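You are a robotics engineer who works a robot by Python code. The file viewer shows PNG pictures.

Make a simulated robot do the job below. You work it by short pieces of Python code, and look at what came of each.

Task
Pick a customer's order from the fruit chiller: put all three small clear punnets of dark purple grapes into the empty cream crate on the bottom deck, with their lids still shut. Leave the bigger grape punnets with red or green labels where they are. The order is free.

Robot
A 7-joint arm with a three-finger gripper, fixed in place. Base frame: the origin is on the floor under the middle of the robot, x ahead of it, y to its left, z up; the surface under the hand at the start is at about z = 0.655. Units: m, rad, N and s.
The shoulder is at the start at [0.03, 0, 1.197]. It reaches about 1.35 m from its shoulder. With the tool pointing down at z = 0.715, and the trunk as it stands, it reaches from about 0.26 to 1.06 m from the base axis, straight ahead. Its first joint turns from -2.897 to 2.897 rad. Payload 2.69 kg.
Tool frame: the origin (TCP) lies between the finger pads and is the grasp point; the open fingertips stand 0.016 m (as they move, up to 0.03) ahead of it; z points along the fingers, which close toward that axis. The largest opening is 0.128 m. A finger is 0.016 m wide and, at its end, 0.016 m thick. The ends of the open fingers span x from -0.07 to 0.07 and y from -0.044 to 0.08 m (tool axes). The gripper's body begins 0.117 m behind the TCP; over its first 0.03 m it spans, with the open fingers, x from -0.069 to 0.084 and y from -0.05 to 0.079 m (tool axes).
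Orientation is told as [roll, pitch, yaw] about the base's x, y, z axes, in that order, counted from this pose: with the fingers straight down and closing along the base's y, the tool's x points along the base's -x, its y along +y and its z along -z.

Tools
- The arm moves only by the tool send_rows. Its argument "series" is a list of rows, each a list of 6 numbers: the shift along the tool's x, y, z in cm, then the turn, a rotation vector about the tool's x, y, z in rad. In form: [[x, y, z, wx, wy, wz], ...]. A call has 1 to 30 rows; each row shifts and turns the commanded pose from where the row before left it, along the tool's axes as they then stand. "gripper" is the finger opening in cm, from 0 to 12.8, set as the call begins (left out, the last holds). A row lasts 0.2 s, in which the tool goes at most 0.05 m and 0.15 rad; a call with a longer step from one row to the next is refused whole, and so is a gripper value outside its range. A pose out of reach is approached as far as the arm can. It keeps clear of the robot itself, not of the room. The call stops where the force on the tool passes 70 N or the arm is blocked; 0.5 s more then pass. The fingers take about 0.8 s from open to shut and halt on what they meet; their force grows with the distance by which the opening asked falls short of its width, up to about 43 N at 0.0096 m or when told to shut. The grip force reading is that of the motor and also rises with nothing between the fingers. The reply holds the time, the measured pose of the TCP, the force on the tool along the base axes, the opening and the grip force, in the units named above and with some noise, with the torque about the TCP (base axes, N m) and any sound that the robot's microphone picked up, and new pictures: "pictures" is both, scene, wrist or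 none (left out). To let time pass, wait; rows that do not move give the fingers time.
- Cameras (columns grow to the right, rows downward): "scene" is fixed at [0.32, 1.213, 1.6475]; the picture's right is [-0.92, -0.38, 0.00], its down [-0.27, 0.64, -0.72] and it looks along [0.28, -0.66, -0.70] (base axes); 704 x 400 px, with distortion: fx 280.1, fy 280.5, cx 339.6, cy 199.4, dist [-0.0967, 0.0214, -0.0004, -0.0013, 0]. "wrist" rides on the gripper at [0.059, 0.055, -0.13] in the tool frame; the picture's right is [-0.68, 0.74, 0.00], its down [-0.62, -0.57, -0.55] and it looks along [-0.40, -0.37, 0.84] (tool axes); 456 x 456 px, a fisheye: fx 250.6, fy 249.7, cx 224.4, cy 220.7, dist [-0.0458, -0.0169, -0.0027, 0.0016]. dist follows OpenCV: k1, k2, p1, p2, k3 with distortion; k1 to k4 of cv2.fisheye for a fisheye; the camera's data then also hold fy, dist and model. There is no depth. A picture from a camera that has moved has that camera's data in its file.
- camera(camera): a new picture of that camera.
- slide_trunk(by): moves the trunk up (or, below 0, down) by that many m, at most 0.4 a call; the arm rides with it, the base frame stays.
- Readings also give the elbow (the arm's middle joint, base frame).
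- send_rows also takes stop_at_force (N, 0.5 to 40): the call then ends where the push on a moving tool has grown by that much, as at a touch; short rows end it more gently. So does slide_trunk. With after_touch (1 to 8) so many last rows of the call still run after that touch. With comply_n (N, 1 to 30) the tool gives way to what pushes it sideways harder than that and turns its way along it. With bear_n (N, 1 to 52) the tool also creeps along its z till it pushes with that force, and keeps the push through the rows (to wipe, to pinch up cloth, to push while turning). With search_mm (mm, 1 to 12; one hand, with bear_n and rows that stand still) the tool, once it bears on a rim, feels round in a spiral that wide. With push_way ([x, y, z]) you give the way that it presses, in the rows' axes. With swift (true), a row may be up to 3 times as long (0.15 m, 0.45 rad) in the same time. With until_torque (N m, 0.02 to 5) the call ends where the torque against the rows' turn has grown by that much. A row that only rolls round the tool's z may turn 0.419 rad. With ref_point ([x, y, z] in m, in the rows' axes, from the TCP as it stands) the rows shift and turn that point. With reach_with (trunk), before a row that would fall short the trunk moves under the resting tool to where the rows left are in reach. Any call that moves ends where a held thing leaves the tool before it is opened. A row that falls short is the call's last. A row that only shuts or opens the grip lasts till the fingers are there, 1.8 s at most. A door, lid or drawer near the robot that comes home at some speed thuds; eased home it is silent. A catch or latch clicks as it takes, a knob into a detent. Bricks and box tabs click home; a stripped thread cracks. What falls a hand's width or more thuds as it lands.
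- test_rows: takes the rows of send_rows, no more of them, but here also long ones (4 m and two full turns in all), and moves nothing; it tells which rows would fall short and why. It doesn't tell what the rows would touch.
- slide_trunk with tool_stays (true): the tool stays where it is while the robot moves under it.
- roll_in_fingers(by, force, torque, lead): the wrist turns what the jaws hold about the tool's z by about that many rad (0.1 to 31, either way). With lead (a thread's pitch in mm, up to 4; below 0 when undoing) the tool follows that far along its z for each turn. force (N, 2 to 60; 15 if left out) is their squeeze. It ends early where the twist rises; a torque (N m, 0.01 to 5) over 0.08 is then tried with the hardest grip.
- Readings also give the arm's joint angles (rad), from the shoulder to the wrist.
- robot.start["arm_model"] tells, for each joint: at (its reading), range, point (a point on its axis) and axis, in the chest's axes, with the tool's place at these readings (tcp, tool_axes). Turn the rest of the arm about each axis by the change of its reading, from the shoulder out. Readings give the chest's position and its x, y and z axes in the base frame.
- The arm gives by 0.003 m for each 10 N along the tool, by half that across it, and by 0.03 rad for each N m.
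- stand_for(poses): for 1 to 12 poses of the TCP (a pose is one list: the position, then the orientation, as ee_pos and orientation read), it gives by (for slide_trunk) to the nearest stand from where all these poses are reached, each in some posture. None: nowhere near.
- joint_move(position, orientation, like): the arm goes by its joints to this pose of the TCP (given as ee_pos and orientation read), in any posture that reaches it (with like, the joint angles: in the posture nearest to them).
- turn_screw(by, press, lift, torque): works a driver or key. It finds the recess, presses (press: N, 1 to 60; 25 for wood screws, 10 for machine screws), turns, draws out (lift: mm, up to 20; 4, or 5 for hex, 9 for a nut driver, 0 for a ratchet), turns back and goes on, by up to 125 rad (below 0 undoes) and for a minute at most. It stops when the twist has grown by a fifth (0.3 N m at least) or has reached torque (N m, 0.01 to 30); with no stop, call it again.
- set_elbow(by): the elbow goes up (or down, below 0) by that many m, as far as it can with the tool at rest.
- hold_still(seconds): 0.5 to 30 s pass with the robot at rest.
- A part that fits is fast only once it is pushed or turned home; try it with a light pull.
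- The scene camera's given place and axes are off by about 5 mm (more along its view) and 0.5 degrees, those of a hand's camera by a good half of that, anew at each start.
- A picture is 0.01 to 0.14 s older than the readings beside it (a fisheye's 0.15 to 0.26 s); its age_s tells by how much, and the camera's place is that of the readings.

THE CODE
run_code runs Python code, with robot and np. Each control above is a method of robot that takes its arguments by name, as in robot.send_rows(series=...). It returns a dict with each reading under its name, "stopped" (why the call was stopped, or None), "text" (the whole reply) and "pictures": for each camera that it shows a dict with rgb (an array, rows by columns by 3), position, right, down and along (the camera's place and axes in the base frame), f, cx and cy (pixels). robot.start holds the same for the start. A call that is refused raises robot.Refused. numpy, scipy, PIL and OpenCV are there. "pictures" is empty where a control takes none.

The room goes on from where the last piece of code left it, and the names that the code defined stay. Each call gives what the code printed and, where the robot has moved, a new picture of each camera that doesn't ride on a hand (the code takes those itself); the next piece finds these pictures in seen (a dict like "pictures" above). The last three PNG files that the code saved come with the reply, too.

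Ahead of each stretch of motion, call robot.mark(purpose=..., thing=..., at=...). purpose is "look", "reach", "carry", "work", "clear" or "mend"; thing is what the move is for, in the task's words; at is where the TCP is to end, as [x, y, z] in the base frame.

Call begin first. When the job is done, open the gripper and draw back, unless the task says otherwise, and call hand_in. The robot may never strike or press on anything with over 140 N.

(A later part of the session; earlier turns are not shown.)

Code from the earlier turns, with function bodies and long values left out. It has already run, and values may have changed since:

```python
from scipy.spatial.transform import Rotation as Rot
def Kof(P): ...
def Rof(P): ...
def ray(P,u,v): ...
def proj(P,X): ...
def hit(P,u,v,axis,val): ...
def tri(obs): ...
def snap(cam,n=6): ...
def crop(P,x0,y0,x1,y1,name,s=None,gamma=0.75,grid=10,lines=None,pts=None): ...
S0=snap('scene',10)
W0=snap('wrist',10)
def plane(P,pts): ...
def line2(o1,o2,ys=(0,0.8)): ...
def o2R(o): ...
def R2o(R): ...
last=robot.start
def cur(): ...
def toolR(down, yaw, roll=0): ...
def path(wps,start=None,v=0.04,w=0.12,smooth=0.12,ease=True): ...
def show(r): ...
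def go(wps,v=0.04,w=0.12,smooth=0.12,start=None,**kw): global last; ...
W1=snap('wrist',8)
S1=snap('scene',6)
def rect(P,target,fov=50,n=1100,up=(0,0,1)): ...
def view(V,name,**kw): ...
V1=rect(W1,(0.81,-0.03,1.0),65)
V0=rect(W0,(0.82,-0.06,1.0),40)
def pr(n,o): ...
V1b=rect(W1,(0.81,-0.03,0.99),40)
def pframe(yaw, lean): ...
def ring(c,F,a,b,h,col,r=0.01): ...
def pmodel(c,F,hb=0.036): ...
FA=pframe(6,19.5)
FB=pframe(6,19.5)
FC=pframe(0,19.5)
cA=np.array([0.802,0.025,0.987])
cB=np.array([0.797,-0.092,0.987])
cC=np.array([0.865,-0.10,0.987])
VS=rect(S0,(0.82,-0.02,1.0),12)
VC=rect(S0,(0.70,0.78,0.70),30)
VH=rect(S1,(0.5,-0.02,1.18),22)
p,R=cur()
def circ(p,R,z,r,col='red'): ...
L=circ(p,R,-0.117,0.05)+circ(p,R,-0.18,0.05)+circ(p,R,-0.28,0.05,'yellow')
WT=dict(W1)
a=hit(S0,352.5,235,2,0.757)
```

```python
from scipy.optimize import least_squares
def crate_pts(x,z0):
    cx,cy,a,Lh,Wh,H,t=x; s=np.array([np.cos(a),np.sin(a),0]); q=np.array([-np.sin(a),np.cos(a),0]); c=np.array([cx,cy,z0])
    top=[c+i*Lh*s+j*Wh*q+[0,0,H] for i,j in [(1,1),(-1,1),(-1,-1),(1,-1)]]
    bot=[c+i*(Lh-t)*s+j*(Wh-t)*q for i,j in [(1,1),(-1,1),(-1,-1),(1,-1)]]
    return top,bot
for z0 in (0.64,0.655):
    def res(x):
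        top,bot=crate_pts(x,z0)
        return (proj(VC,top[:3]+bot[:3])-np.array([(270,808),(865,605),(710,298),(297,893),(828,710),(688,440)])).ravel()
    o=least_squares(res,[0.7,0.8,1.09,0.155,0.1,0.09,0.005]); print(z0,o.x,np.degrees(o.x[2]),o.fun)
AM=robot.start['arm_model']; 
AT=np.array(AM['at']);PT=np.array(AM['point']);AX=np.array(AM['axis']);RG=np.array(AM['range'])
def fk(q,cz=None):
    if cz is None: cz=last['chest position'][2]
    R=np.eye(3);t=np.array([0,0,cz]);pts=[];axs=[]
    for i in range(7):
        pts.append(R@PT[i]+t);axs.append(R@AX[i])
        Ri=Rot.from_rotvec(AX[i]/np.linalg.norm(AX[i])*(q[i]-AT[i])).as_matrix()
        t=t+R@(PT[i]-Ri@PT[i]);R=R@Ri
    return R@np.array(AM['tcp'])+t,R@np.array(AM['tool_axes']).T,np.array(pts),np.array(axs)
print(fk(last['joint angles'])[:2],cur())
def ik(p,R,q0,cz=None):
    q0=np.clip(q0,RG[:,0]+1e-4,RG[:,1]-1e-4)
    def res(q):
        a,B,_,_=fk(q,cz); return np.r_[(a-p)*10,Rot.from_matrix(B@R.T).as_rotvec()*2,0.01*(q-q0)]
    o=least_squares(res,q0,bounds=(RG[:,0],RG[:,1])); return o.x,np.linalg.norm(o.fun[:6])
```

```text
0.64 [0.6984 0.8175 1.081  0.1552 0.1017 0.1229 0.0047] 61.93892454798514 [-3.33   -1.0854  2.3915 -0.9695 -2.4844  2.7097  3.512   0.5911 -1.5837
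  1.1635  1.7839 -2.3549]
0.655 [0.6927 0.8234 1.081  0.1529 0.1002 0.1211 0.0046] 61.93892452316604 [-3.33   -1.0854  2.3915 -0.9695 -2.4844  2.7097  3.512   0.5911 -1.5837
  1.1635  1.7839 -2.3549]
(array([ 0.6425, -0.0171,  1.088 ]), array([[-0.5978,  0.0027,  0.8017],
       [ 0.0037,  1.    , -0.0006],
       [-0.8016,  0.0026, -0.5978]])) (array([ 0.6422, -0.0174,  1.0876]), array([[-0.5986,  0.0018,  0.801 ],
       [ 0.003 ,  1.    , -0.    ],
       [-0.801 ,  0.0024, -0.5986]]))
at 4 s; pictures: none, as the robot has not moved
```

```python
def graspR(F): return np.c_[F[:,0],F[:,1],-F[:,2]]
def gpose(c,F,back,du=0.004): return c+F@[0,du,back],graspR(F)
CR=np.array([0.693,0.823,0.655]); ang=np.radians(62)
def placeR(tilt,head,a=None):
    a=ang if a is None else a
    s=np.array([np.cos(a),np.sin(a),0]); t=np.array([-np.sin(a),np.cos(a),0])
    R=np.c_[-s,t,[0,0,-1]]; h=np.radians(head); d=np.array([np.cos(h),np.sin(h),0])
    return Rot.from_rotvec(np.cross([0,0,1],d)*np.radians(tilt)).as_matrix()@R
def cp(s,t,z): return np.array([CR[0]+s*np.cos(ang)-t*np.sin(ang),CR[1]+s*np.sin(ang)+t*np.cos(ang),z])
def sim(wps,q,start,cz=None,every=2):
    rows,poses=path(wps,start)
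    for i,(p,R) in enumerate(poses):
        q,e=ik(p,R,q,cz)
        if i%every==0 or i==len(poses)-1: print(i,np.round(p,3),np.round(q,2),round(e,3))
    return q,poses[-1]
print(np.linalg.det(graspR(FB)),np.linalg.det(placeR(15,220)))
q=np.array(last['joint angles'])
q,st=sim([gpose(cB,FB,0.075)],q,cur());print()
q,st=sim([gpose(cB,FB,-0.003)],q,st);print()
q,st=sim([(st[0]+[-0.13,0,0.07],st[1]),((0.60,0.35,1.02),toolR(60,55,90)),(cp(-0.08,0.02,0.95),placeR(15,220))],q,st);print()
for cz in (1.196,1.12,1.053):
    print(cz,ik(cp(0.055,0,0.695),placeR(15,220),q,cz),ik(cp(0.055,0,0.695),placeR(18,225),q,cz))
    print('  A',ik(*gpose(cA,FA,0),np.array([0,-0.5,1.3,1.6,1,0.2,0.5]),cz))
```

```text
0.9999999999999996 0.9999999999999999
0 [ 0.646 -0.021  1.085] [ 0.06 -1.01  1.65  1.61  2.19  0.07 -2.17] 0.0
2 [ 0.659 -0.033  1.074] [ 0.12 -0.92  1.64  1.59  2.26  0.2  -2.04] 0.0
4 [ 0.672 -0.046  1.063] [ 0.17 -0.84  1.63  1.57  2.31  0.32 -1.9 ] 0.0
6 [ 0.685 -0.058  1.052] [ 0.21 -0.76  1.63  1.54  2.36  0.43 -1.75] 0.0
8 [ 0.698 -0.071  1.041] [ 0.24 -0.68  1.64  1.51  2.41  0.52 -1.6 ] 0.0
10 [ 0.712 -0.084  1.03 ] [ 0.27 -0.61  1.65  1.46  2.47  0.61 -1.44] 0.0
12 [ 0.725 -0.096  1.019] [ 0.28 -0.53  1.66  1.42  2.54  0.69 -1.28] 0.0
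13 [ 0.728 -0.099  1.016] [ 0.28 -0.51  1.66  1.41  2.56  0.71 -1.24] 0.0

0 [ 0.746 -0.097  1.009] [ 0.27 -0.46  1.66  1.35  2.58  0.7  -1.25] 0.0
2 [ 0.801 -0.092  0.99 ] [ 0.23 -0.31  1.65  1.19  2.62  0.67 -1.27] 0.0

0 [ 0.784 -0.092  0.999] [ 0.24 -0.36  1.65  1.25  2.61  0.68 -1.26] 0.0
2 [ 0.715 -0.092  1.036] [ 0.28 -0.56  1.62  1.49  2.56  0.69 -1.24] 0.0
4 [ 0.667 -0.064  1.057] [ 0.26 -0.68  1.55  1.67  2.49  0.66 -1.21] 0.0
6 [0.654 0.013 1.05 ] [ 0.14 -0.66  1.46  1.72  2.39  0.54 -1.16] 0.0
8 [0.642 0.09  1.043] [-0.   -0.59  1.35  1.76  2.27  0.42 -1.08] 0.0
10 [0.63  0.167 1.037] [-0.15 -0.43  1.17  1.8   2.11  0.33 -0.94] 0.0
12 [0.617 0.244 1.03 ] [-0.28 -0.19  0.88  1.89  1.88  0.27 -0.73] 0.0
14 [0.605 0.321 1.023] [-0.4   0.11  0.48  2.01  1.5   0.25 -0.37] 0.0
16 [0.603 0.384 1.014] [-0.5   0.29  0.28  2.02  1.15  0.25 -0.13] 0.0
18 [0.608 0.44  1.005] [-0.58  0.4   0.18  1.98  0.89  0.25 -0.02] 0.0
20 [0.613 0.496 0.995] [-0.65  0.49  0.12  1.91  0.6   0.28  0.09] 0.0
22 [0.619 0.552 0.986] [-0.71  0.58  0.08  1.81  0.37  0.33  0.15] 0.0
24 [0.624 0.608 0.976] [-0.77  0.67  0.05  1.69  0.19  0.41  0.15] 0.0
26 [0.629 0.664 0.967] [-0.83  0.76  0.02  1.56  0.06  0.5   0.09] 0.0
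28 [0.634 0.72  0.957] [-0.88  0.87 -0.01  1.42 -0.03  0.59 -0.01] 0.0
30 [0.638 0.762 0.95 ] [-0.91  0.95 -0.04  1.3  -0.09  0.67 -0.11] 0.0

1.196 (array([-0.916 ,  1.7611, -0.1602,  0.3065, -0.0673,  0.979 , -0.1358]), np.float64(0.0016358932440214704)) (array([-0.9117,  1.6254, -0.1302,  0.5579, -0.0553,  0.7777, -0.137 ]), np.float64(0.00020685576345548087))
  A (array([ 0.0048, -0.2142,  1.4896,  1.3441, -0.1579, -0.7123,  1.654 ]), np.float64(0.0002493240522138513))
1.12 (array([-0.916 ,  1.5529, -0.1421,  0.5656, -0.0707,  0.9107, -0.1299]), np.float64(0.00022610082031797972)) (array([-0.9117,  1.4831, -0.1206,  0.6909, -0.0553,  0.7774, -0.137 ]), np.float64(0.00012402640788936558))
  A (array([ 0.0048, -0.3107,  1.3895,  1.446 , -0.178 , -0.619 ,  1.6796]), np.float64(0.0002890083894359005))
1.053 (array([-0.916 ,  1.4512, -0.1425,  0.646 , -0.0695,  0.9324, -0.1318]), np.float64(0.00016953752178042568)) (array([-0.9117,  1.3903, -0.1237,  0.7553, -0.0536,  0.8089, -0.1395]), np.float64(0.00010280107778293199))
  A (array([ 0.0053, -0.6363,  1.6581,  1.256 ,  2.8564,  0.3783, -1.3416]), np.float64(0.0007437950064535524))
at 4 s; pictures: none, as the robot has not moved
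```

```python
TH='small clear punnet of dark purple grapes'
robot.mark(purpose='reach',thing=TH,at=list(map(float,gpose(cB,FB,-0.003)[0])))
go([gpose(cB,FB,0.07)],w=0.13)
print(gpose(cB,FB,0.07)[0],R2o(graspR(FB)))
W2=snap('wrist',8)
V2=rect(W2,cB,65)
def fingers(p,R,op=0.128,col='lime'):
    L=[]
    for a in np.radians([90,210,330]):
        e=np.array([np.cos(a),np.sin(a),0])*(op/2+0.008); L+=circ(p+R@e,R,0,0.008,col)
    return L
view(V2,'w.png'); view(V2,'w2.png',lines=pmodel(cB,FB)[:32]+pmodel(cA,FA)[:16]+fingers(*gpose(cB,FB,0)))
```

```text
{'stopped': None, 'time': 7.0, 'ee_pos': [0.7338, -0.0996, 1.0146], 'orientation': [1.236, 0.0, -1.464], 'ft_force': [-0.8, 0.2, -1.0], 'wrist_torque': [-0.01, -0.02, -0.01], 'opening': 0.128, 'grip_force': 0.2, 'joint angles': [0.279, -0.469, 1.639, 1.403, 2.58, 0.724, -1.262], 'elbow': [0.171, -0.0396, 1.5132]}
[ 0.7327 -0.0988  1.0141] [ 1.2305  0.     -1.4661]
at 7 s; pictures: scene, w.png, w2.png
```

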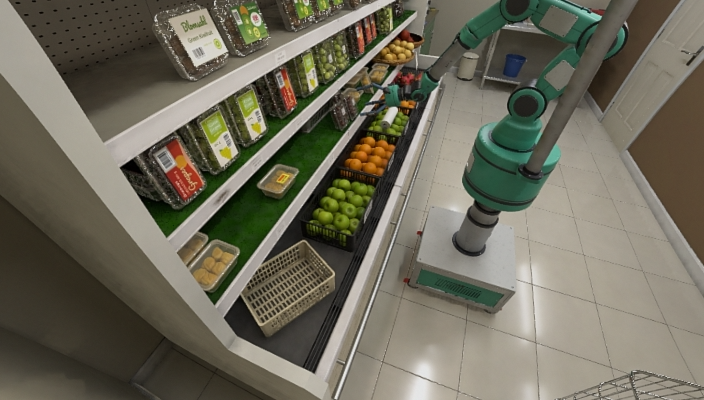

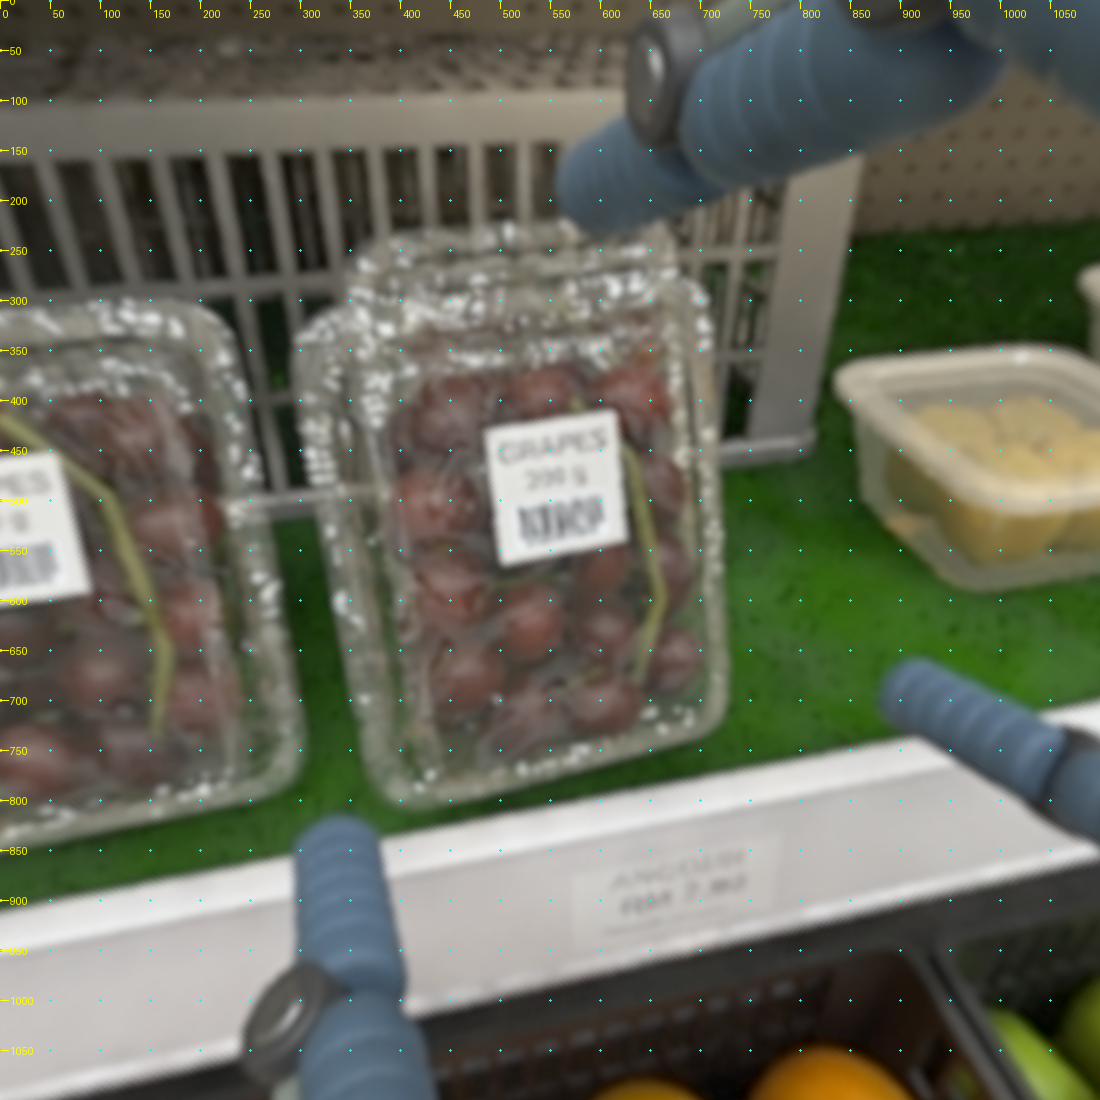

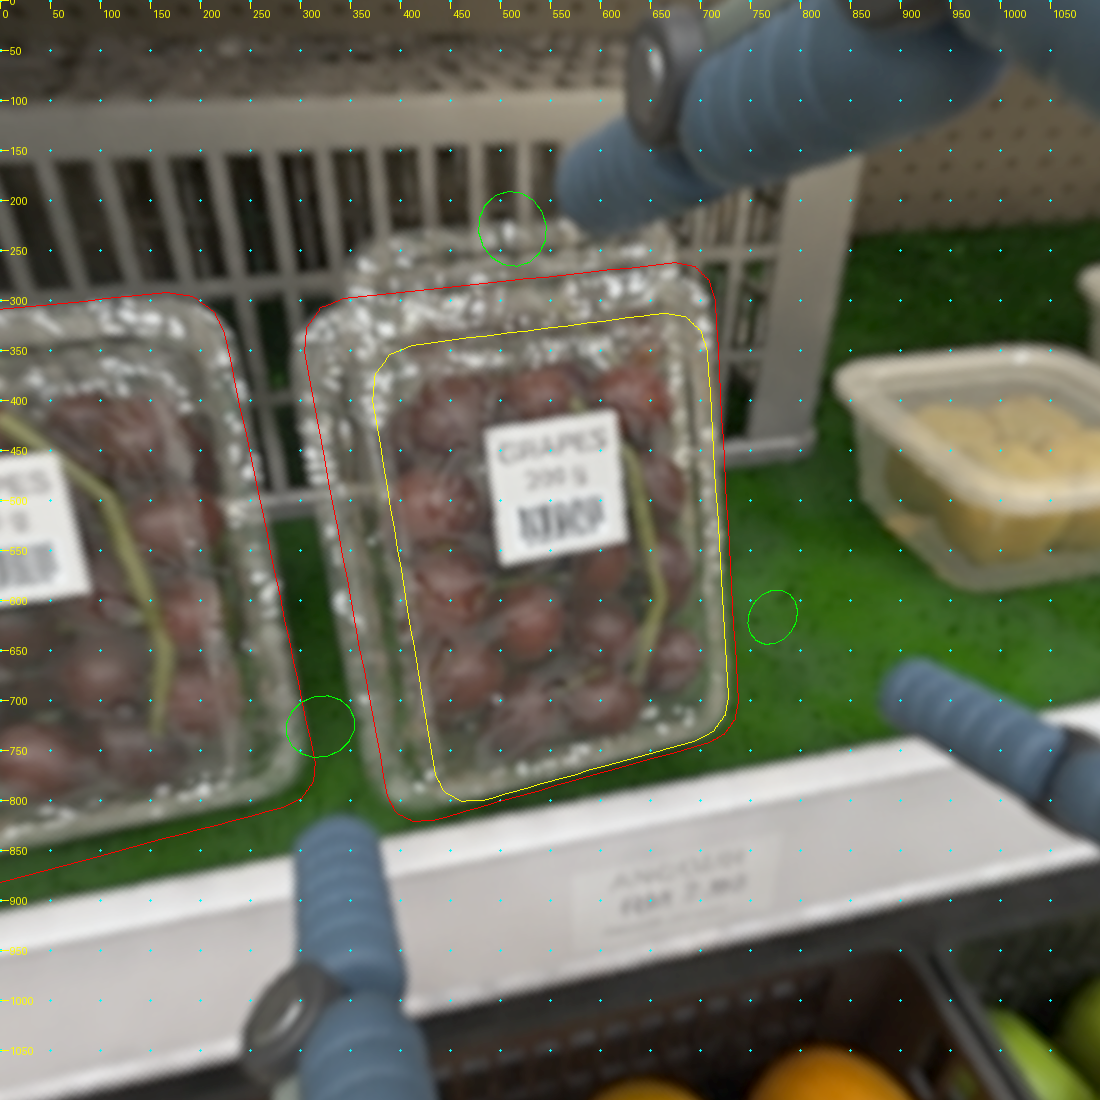

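```python
p2,R2=cur()
CT=R2.T@(W2['position']-p2); CRm=R2.T@Rof(W2)
def corr(V,W,d):
    Rt=Rof(W)@CRm.T; dR=Rot.from_rotvec(Rt@d[3:6]).as_matrix()
    Q=dict(V);Q['position']=V['position']+Rt@d[:3]
    for k in ['right','down','along']:Q[k]=dR@V[k]
    return Q
def onplane(V,uv,c,F,h=0):
    uv=np.array(uv,float); D=(Rof(V)@np.c_[(uv[:,0]-V['cx'])/V['f'],(uv[:,1]-V['cy'])/V['f'],np.ones(len(uv))].T).T
    o=F.T@(V['position']-c);D=D@F
    return o+D*((h-o[2])/D[:,2])[:,None]
E=[(V2,W2,'B',dict(l=[(293,360),(318,510),(345,670),(365,770)],r=[(713,320),(720,470),(729,690)],b=[(450,806),(570,775),(690,738)],t=[(350,306),(660,272)],lab=[(485,427),(615,409),(628,540),(502,567)]),1),
(V2,W2,'A',dict(r=[(238,360),(268,540),(303,730)],b=[(20,842),(140,818),(250,795)],t=[(20,308),(150,298)],lab=[None,(57,453),(92,591),None]),1),
(V1b,W1,'B',dict(l=[(585,330),(603,550),(635,800)],r=[(1008,320),(1027,520),(1045,740)],b=[(700,860),(850,835),(990,800)],t=[(660,285),(930,263)],lab=[(789,405),(921,396),(934,543),(802,556)]),.8),
(V1b,W1,'A',dict(l=[(30,460),(52,660),(78,850)],r=[(515,340),(537,580),(555,790)],b=[(160,905),(330,882),(490,855)],t=[(170,303),(440,285)],lab=[(215,432),(373,422),(387,575),(229,589)]),.8),
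(V0,W0,'B',dict(l=[(478,470),(452,600),(428,730)],r=[(752,580),(712,720),(680,830)],b=[(470,780),(620,855)],t=[(520,432),(720,525)],lab=[(525,558),(609,596),(593,686),(507,640)]),.5),
(V0,W0,'A',dict(l=[(255,390),(230,555)],r=[(487,410)],b=[(255,598),(390,675)],t=[(440,355)],lab=[(301,399),(365,428),(352,513),(286,473)]),.4)]
FING=[(330,[(337,860),(350,960)]),(210,[(915,695),(1020,755)]),(90,[(605,180)])]
def res(x):
    d=x[:6];out=[d[:3]/0.003,d[3:]/0.005]
    z,lean,a,b,u0,h,ls=x[12:19]
    for V,W,n,e,wt in E:
        Q=corr(V,W,d);k=6 if n=='A' else 9
        c=np.array([x[k],x[k+1],z]);F=pframe(x[k+2],lean)
        for key,ax,val in [('l',0,a),('r',0,-a),('t',1,b),('b',1,-b)]:
            if key in e: out.append((onplane(Q,e[key],c,F)[:,ax]-val)/0.001*wt)
        for uv,(i,j) in zip(e['lab'],[(1,1),(-1,1),(-1,-1),(1,-1)]):
            if uv: out.append((onplane(Q,[uv],c,F,h)[0,:2]-[i*ls,u0+j*ls])/0.0005*wt)
    Q=corr(V2,W2,d)
    for an,pts in FING:
        o=p2+R2@(0.072*np.array([np.cos(np.radians(an)),np.sin(np.radians(an)),0]))
        for uv in pts:
            n=np.cross(ray(Q,*uv),R2[:,2]);n/=np.linalg.norm(n);out.append([n@(o-Q['position'])/0.001])
    return np.concatenate(out)
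x0=np.r_[np.zeros(6),.802,.025,6,.797,-.092,6,.987,19.5,.05,.064,.02,.015,.016]
o=least_squares(res,x0,x_scale=np.r_[[.001]*8,1,.001,.001,1,.001,1,[.001]*5]);X=o.x
print(X[:6],X[6:9],X[9:12],X[12:],np.sqrt(np.mean(o.fun**2)),o.fun[-5:])
DC=X[:6].copy()
cA=np.array([X[6],X[7],X[12]]);FA=pframe(X[8],X[13]);cB=np.array([X[9],X[10],X[12]]);FB=pframe(X[11],X[13])
print('A edge in B frame',FB.T@(cA+FA@[-X[14],-0.032,0]-cB))
Q=corr(V2,W2,DC)
view(Q,'w.png',lines=ring(cB,FB,X[14],X[15],0,'red')+ring(cA,FA,X[14],X[15],0,'red')+fingers(*gpose(cB,FB,0))+fingers(p2+R2[:,2]*0.008,R2))
```

```text
[-0.0018  0.0014 -0.0002  0.0026  0.0019  0.0009] [0.8071 0.0261 3.5928] [ 0.7988 -0.0916  6.2011] [ 0.9882 20.3002  0.052   0.0632  0.0182  0.0187  0.0157] 0.8652590107141974 [ 0.5606  0.9698 -0.1615  0.1494 -1.424 ]
A edge in B frame [ 0.0647 -0.0255 -0.0174]
at 7 s; pictures: w.png
```

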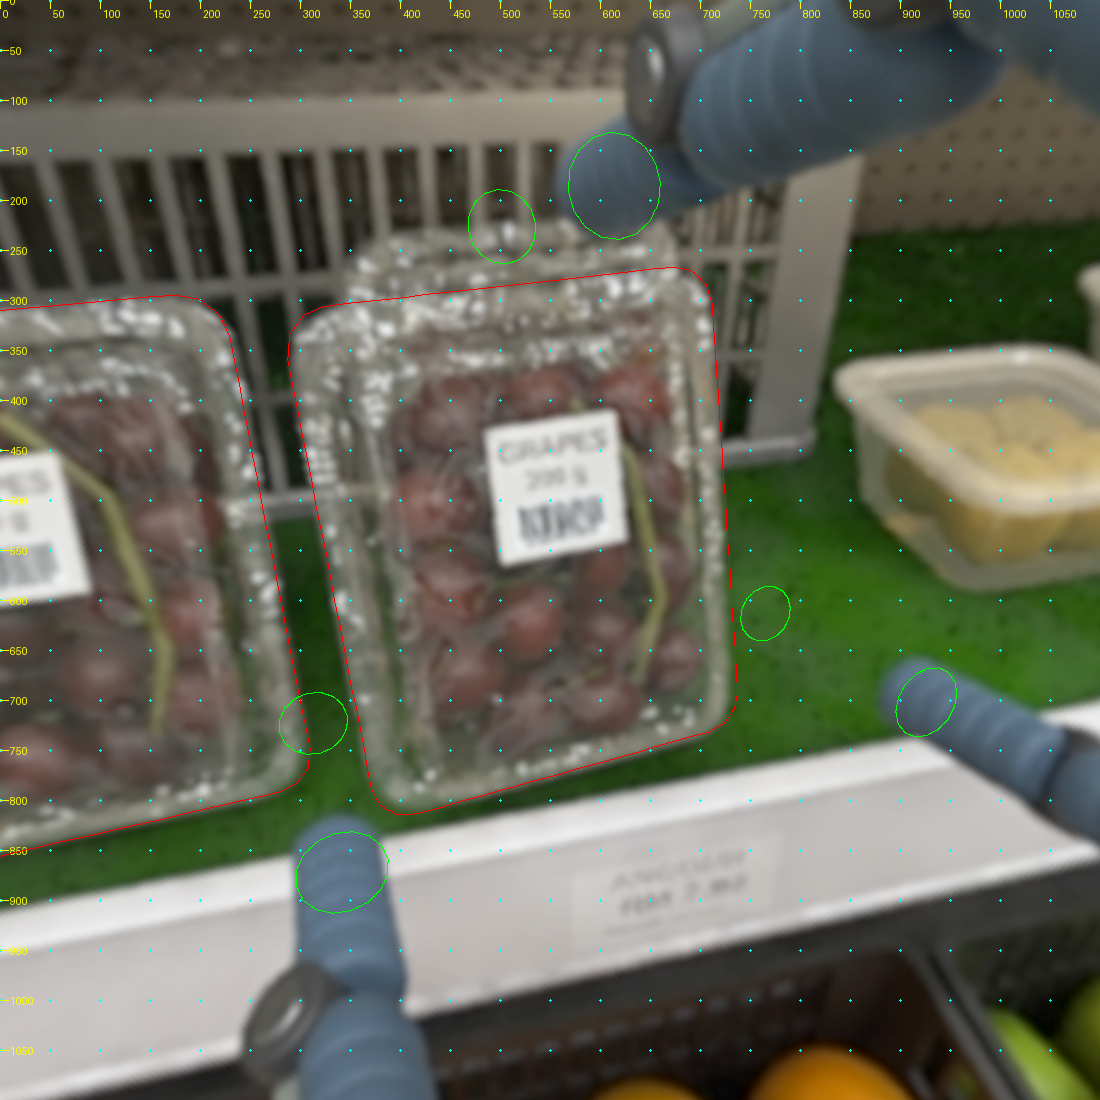

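```python
tg=gpose(cB,FB,0.02,du=0.002)
go([tg],v=0.02,stop_at_force=4)
print(tg[0],R2o(tg[1]))
def wsnap(n=8):
    W=snap('wrist',n); return corr(W,W,DC)
W3=wsnap(); V3=rect(W3,cB,70); p,R=cur(); print(FB.T@(p-cB))
view(V3,'w.png'); view(V3,'w2.png',lines=ring(cB,FB,X[14],X[15],0,'red')+ring(cA,FA,X[14],X[15],0,'red')+fingers(p+R[:,2]*0.02,R)+ring(cB+FB[:,1]*X[16],FB,X[18],X[18],X[17],'blue',r=0.0001))
```

```text
{'stopped': None, 'time': 9.5, 'ee_pos': [0.7806, -0.0931, 0.9973], 'orientation': [1.216, -0.005, -1.465], 'ft_force': [-1.2, 0.3, -0.6], 'wrist_torque': [0.0, -0.02, -0.03], 'opening': 0.128, 'grip_force': 0.0, 'joint angles': [0.239, -0.337, 1.628, 1.267, 2.62, 0.684, -1.279], 'elbow': [0.2093, -0.0445, 1.4966]}
[ 0.7808 -0.0936  0.997 ] [ 1.2165 -0.     -1.4626]
[0.0005 0.0022 0.0203]
at 9 s; pictures: scene, w.png, w2.png
```

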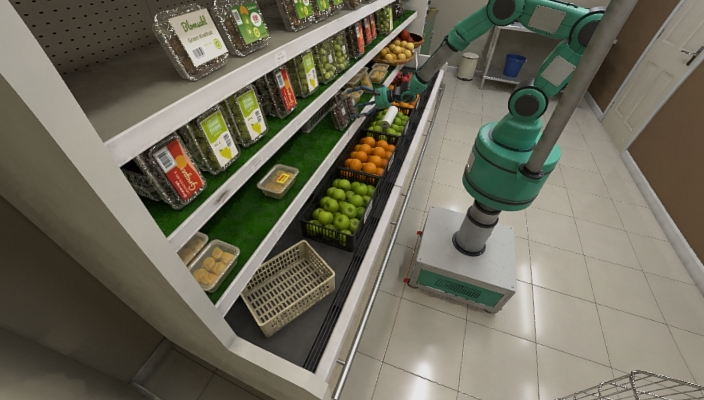

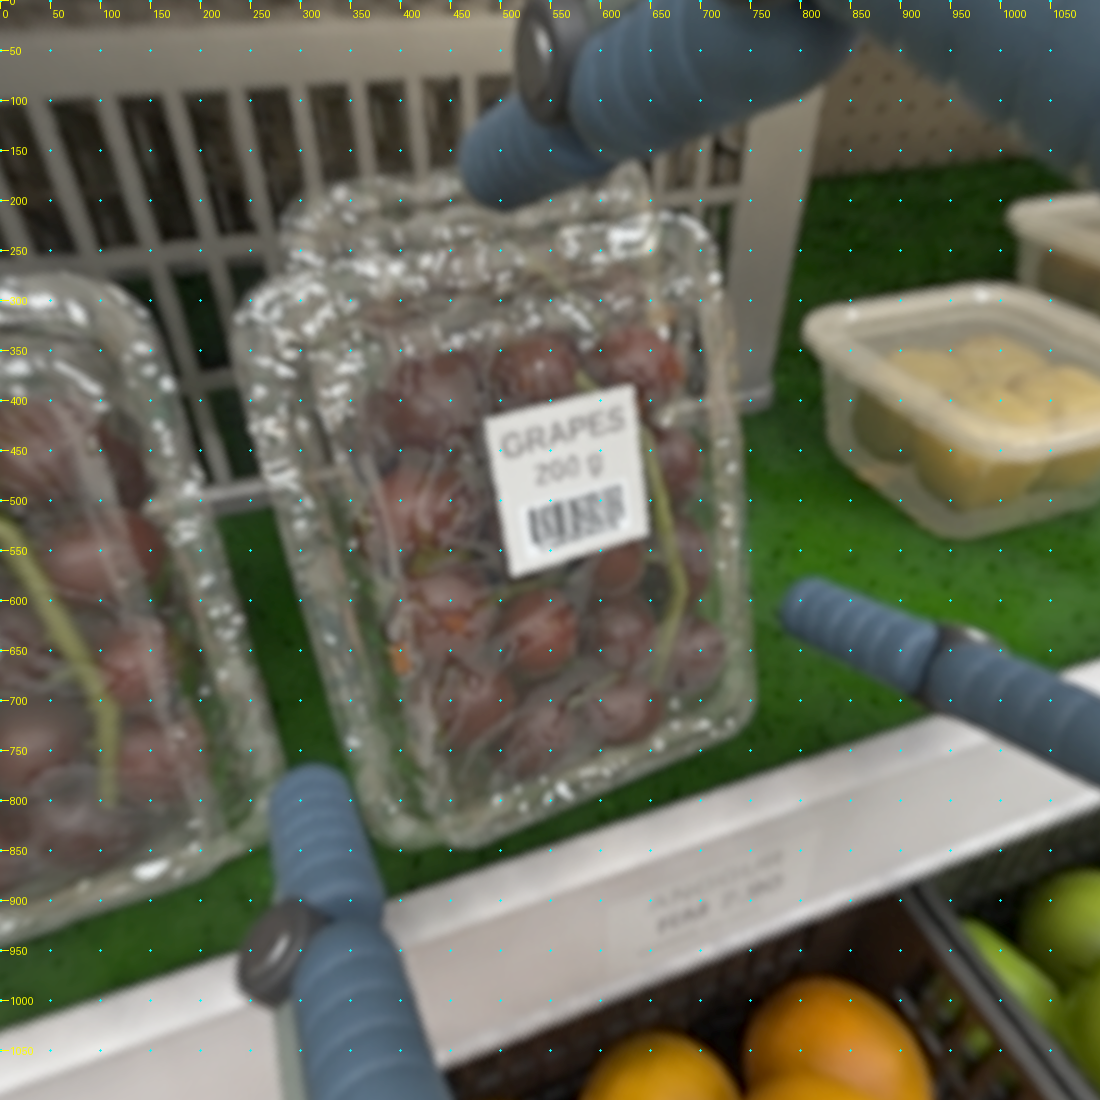

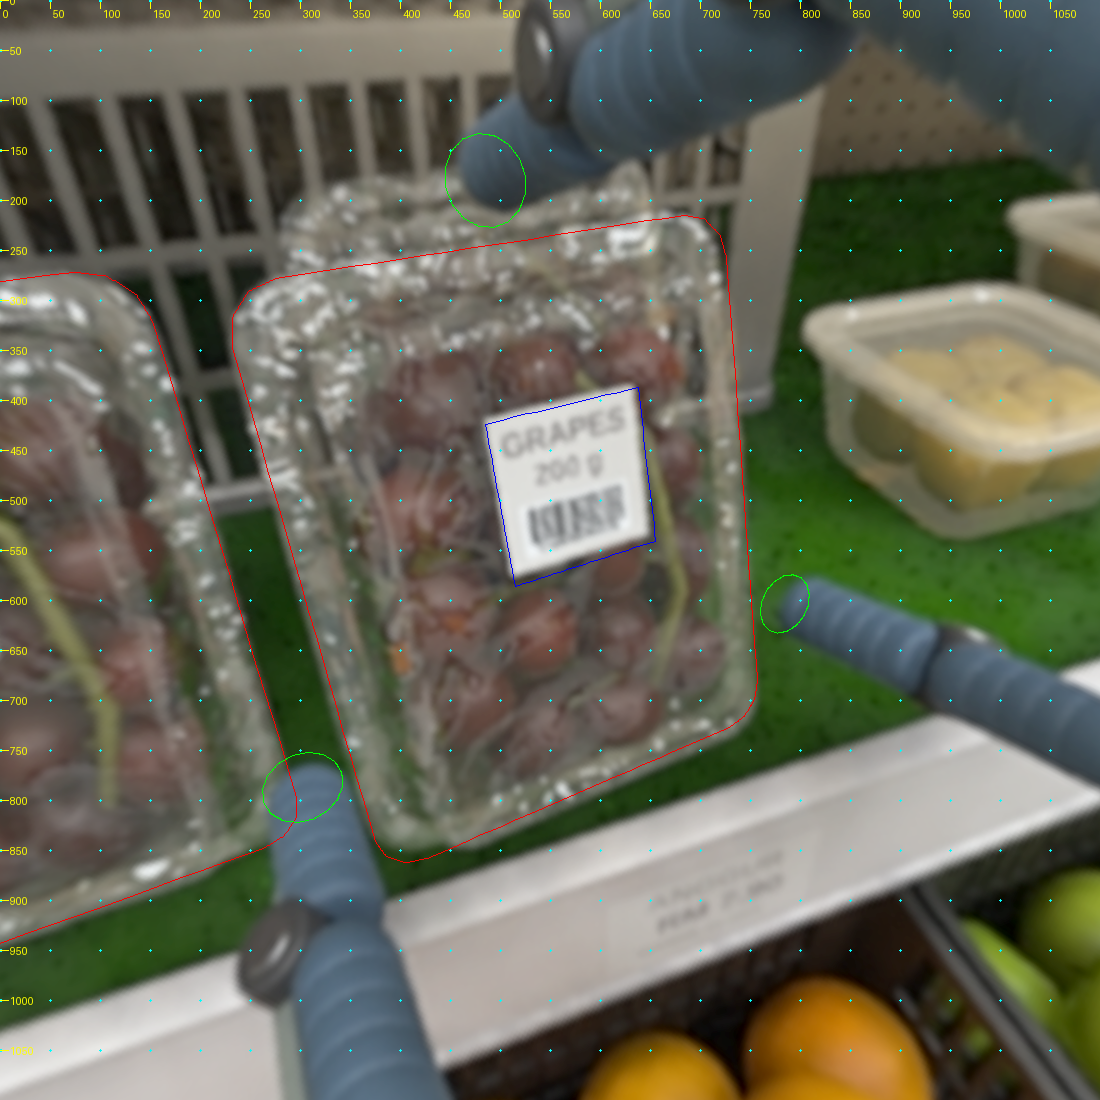

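```python
go([gpose(cB,FB,-0.001,du=0.002)],v=0.005,stop_at_force=3)
W4=wsnap(); V4=rect(W4,cB,75); p,R=cur(); print(FB.T@(p-cB))
view(V4,'w.png'); view(V4,'w2.png',lines=ring(cB,FB,X[14],X[15],0,'red')+ring(cA,FA,X[14],X[15],0,'red')+fingers(p,R)+ring(cB+FB[:,1]*X[16],FB,X[18],X[18],X[17],'blue',r=0.0001))
```

```text
{'stopped': None, 'time': 11.1, 'ee_pos': [0.8, -0.0905, 0.9903], 'orientation': [1.212, 0.004, -1.465], 'ft_force': [-0.3, -1.3, 1.2], 'wrist_torque': [0.0, 0.03, 0.04], 'opening': 0.128, 'grip_force': 0.2, 'joint angles': [0.229, -0.278, 1.62, 1.211, 2.621, 0.674, -1.269], 'elbow': [0.2284, -0.0471, 1.4884]}
[ 0.001   0.0025 -0.0005]
at 11 s; pictures: scene, w.png, w2.png
```

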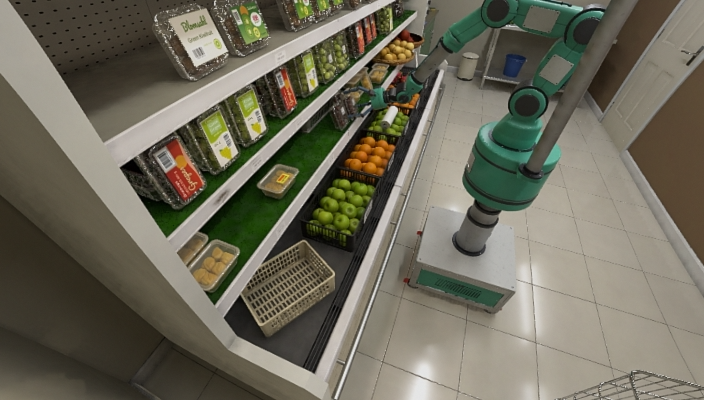

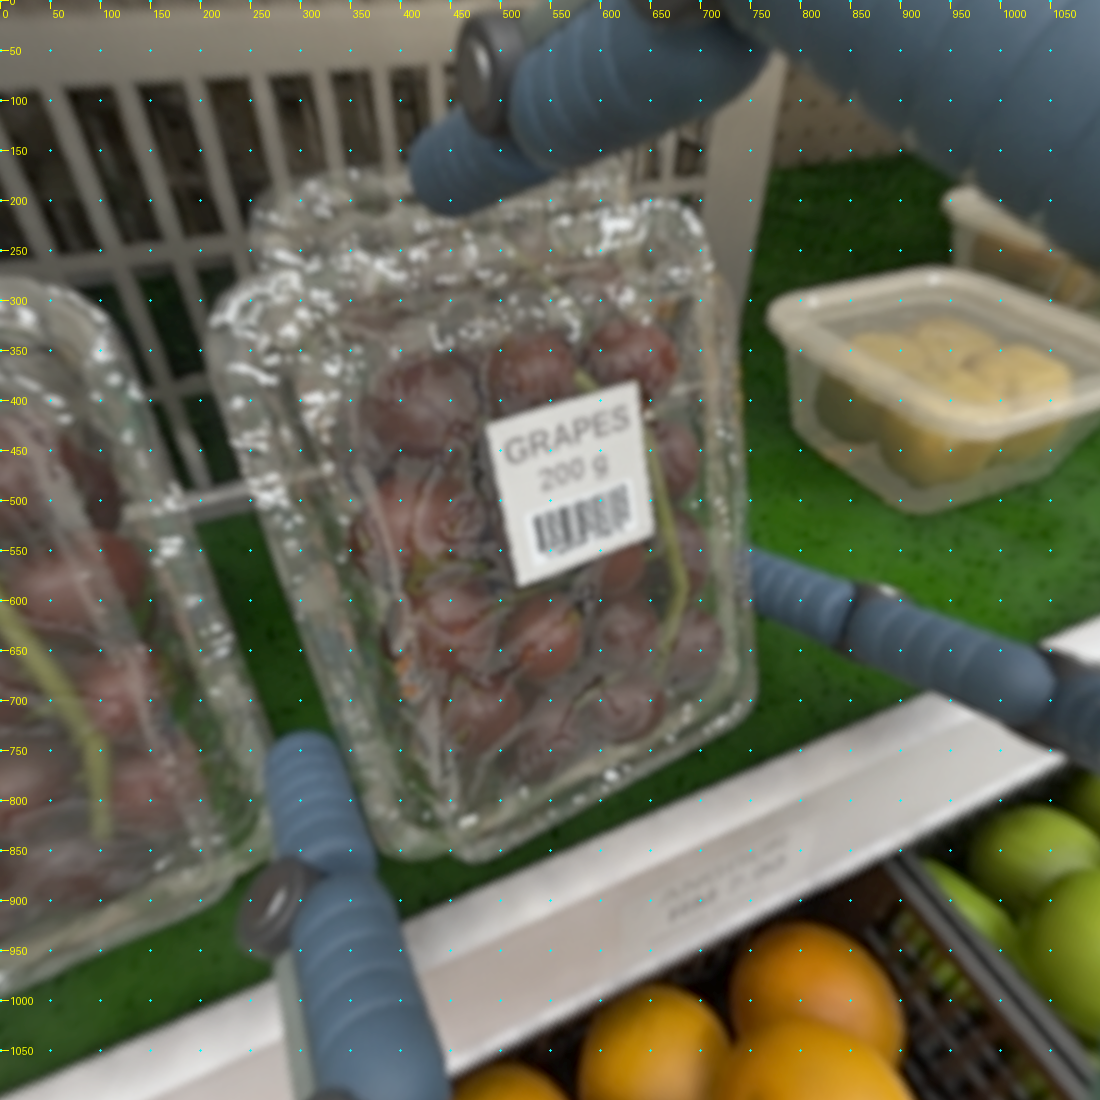

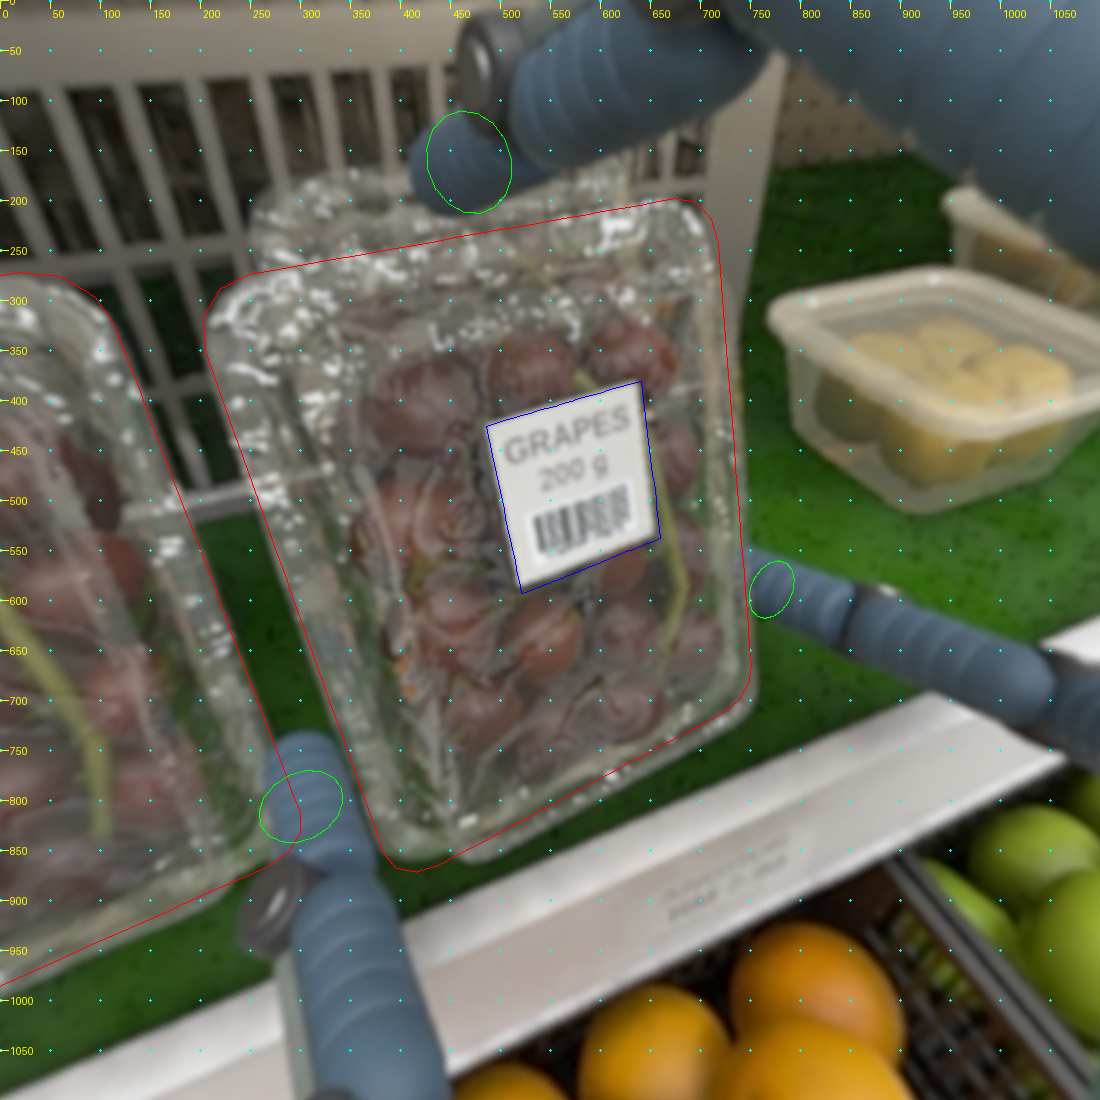

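```python
Z=[0,0,0,0,0,0]
last=robot.send_rows(series=[[-0.08,-0.15,0,0,0,0],Z,Z],gripper=11.6); show(last)
W4=wsnap(); V4=rect(W4,cB,75); p,R=cur(); print(FB.T@(p-cB))
view(V4,'w2.png',lines=ring(cB,FB,X[14],X[15],0,'red')+ring(cA,FA,X[14],X[15],0,'red')+fingers(p,R,last['opening'])+ring(cB+FB[:,1]*X[16],FB,X[18],X[18],X[17],'blue',r=0.0001))
print(last['text'])
```

```text
{'stopped': None, 'time': 11.8, 'ee_pos': [0.8008, -0.0915, 0.9896], 'orientation': [1.212, 0.004, -1.465], 'ft_force': [-2.1, -0.3, 4.6], 'wrist_torque': [-0.02, 0.08, 0.03], 'opening': 0.1196, 'grip_force': 15.5, 'joint angles': [0.23, -0.264, 1.602, 1.22, 2.623, 0.677, -1.272], 'elbow': [0.2307, -0.0491, 1.488]}
[-0.0001  0.002  -0.0014]
time: 11.8
ee_pos: [0.8008, -0.0915, 0.9896]
orientation: [1.212, 0.004, -1.465]
ft_force: [-2.1, -0.3, 4.6]
mean force: [-1.28, 0.08, 1.96]
wrist_torque: [-0.02, 0.08, 0.03]
opening: 0.1196
grip_force: 15.5
joint angles: [0.23, -0.264, 1.602, 1.22, 2.623, 0.677, -1.272]
elbow: [0.2307, -0.0491, 1.488]
joints allow a turn about the tool's z of: [4.363, -1.745]
trunk travel left (down, up): [-0.15, 0.2]
chest position: [-0.0002, 0.0006, 1.2027]
chest axes: [[1.0, -0.0001, 0.0001], [0.0001, 1.0, 0.0], [-0.0001, 0.0, 1.0]]
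at 12 s; pictures: scene, w2.png
```

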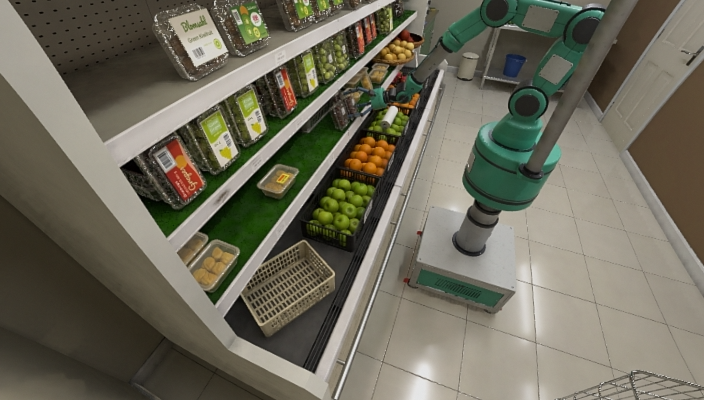

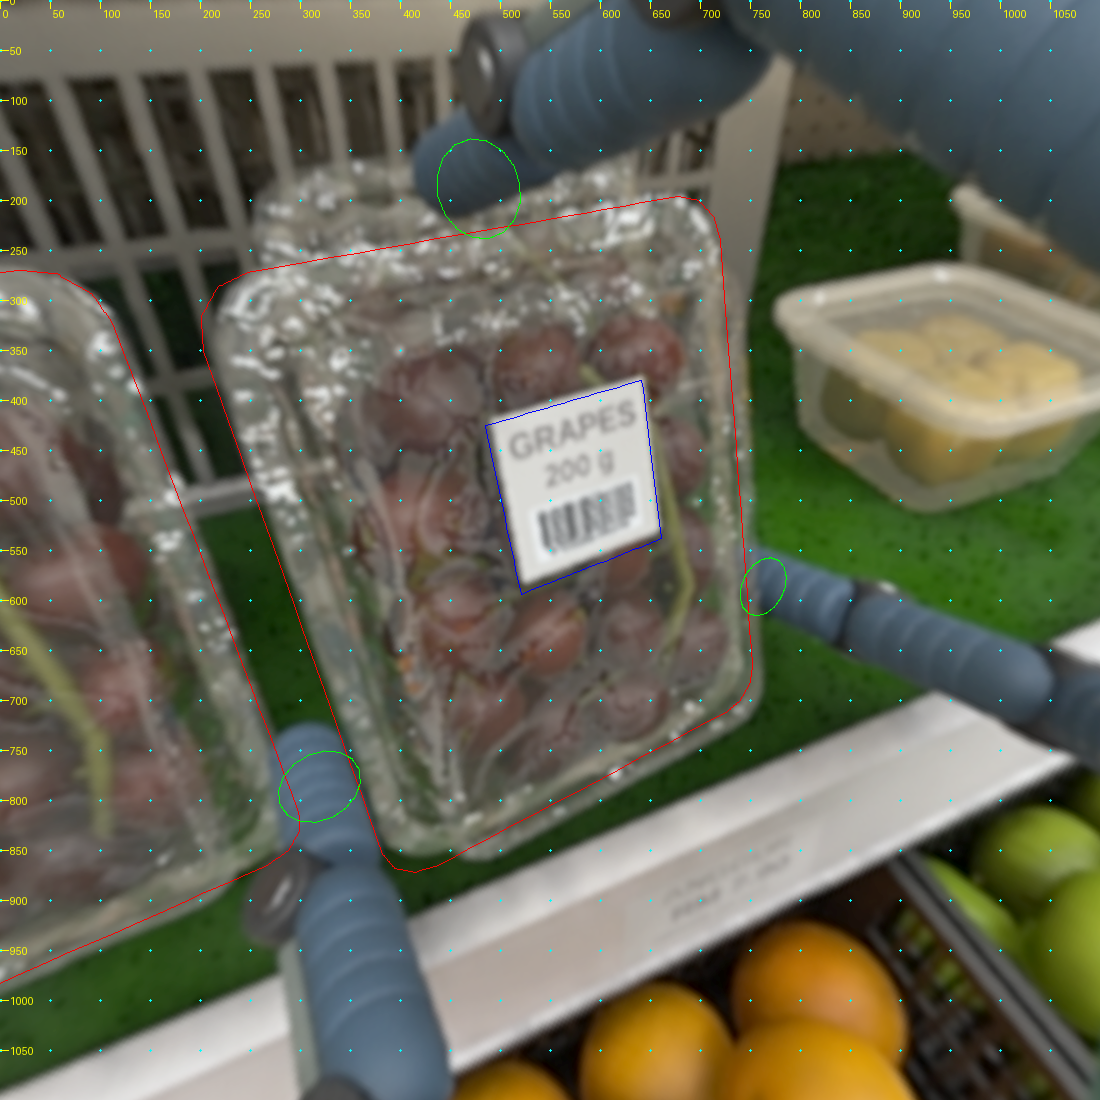

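```python
robot.mark(purpose='carry',thing=TH,at=list(map(float,cp(0.055,0,0.70))))
p,R=cur(); pG,RG_=p,R
cH=R.T@(cB-p);FH=R.T@FB
go([(p+[-0.002,-0.002,0.032],R)],v=0.012)
def heldview(name='w.png'):
    W=wsnap(); p,R=cur(); c=p+R@cH;F=R@FH
    V=rect(W,c,80,up=R[:,1])
    view(V,name,lines=ring(c,F,X[14],X[15],0,'red')+ring(c+F[:,1]*X[16],F,X[18],X[18],X[17],'blue',r=0.0001)); return W
W5=heldview()
```

```text
{'stopped': None, 'time': 13.0, 'ee_pos': [0.7977, -0.0933, 1.02], 'orientation': [1.211, 0.004, -1.465], 'ft_force': [-0.1, 0.4, -2.0], 'wrist_torque': [-0.01, 0.04, 0.0], 'opening': 0.1179, 'grip_force': 9.7, 'joint angles': [0.236, -0.314, 1.571, 1.269, 2.594, 0.649, -1.239], 'elbow': [0.2163, -0.0449, 1.5102]}
at 13 s; pictures: scene, w.png
```

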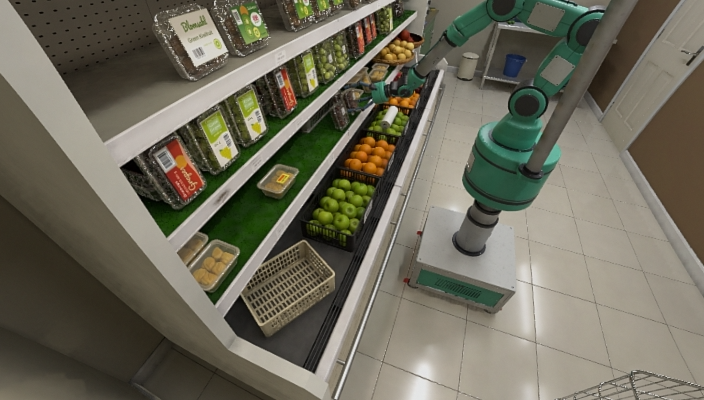

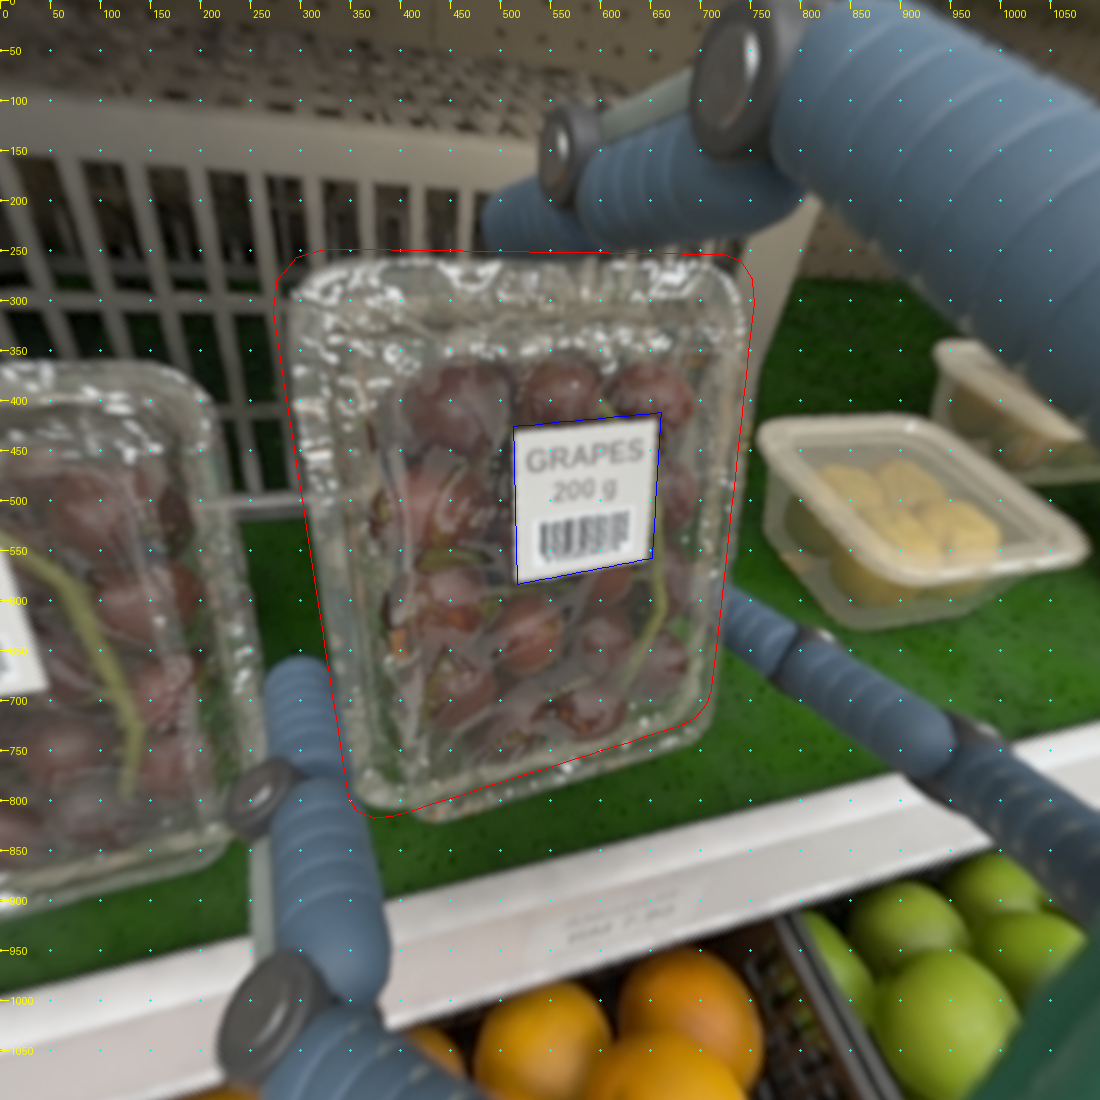

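```python
p,R=cur()
go([(np.array([0.70,-0.102,1.04]),R),((0.65,-0.03,1.04),toolR(28,12,90))],v=0.025,gripper=11.3)
W6=heldview()
S2=snap('scene',6); VS=rect(S2,(0.78,-0.02,1.0),18);view(VS,'s.png')
```

```text
{'stopped': None, 'time': 15.2, 'ee_pos': [0.6494, -0.0304, 1.0409], 'orientation': [1.087, -0.001, -1.359], 'ft_force': [0.7, 0.4, -2.2], 'wrist_torque': [-0.02, 0.03, 0.03], 'opening': 0.117, 'grip_force': 15.0, 'joint angles': [0.218, -0.628, 1.475, 1.726, 2.428, 0.6, -1.161], 'elbow': [0.1006, -0.0165, 1.5744]}
at 15 s; pictures: scene, w.png, s.png
```

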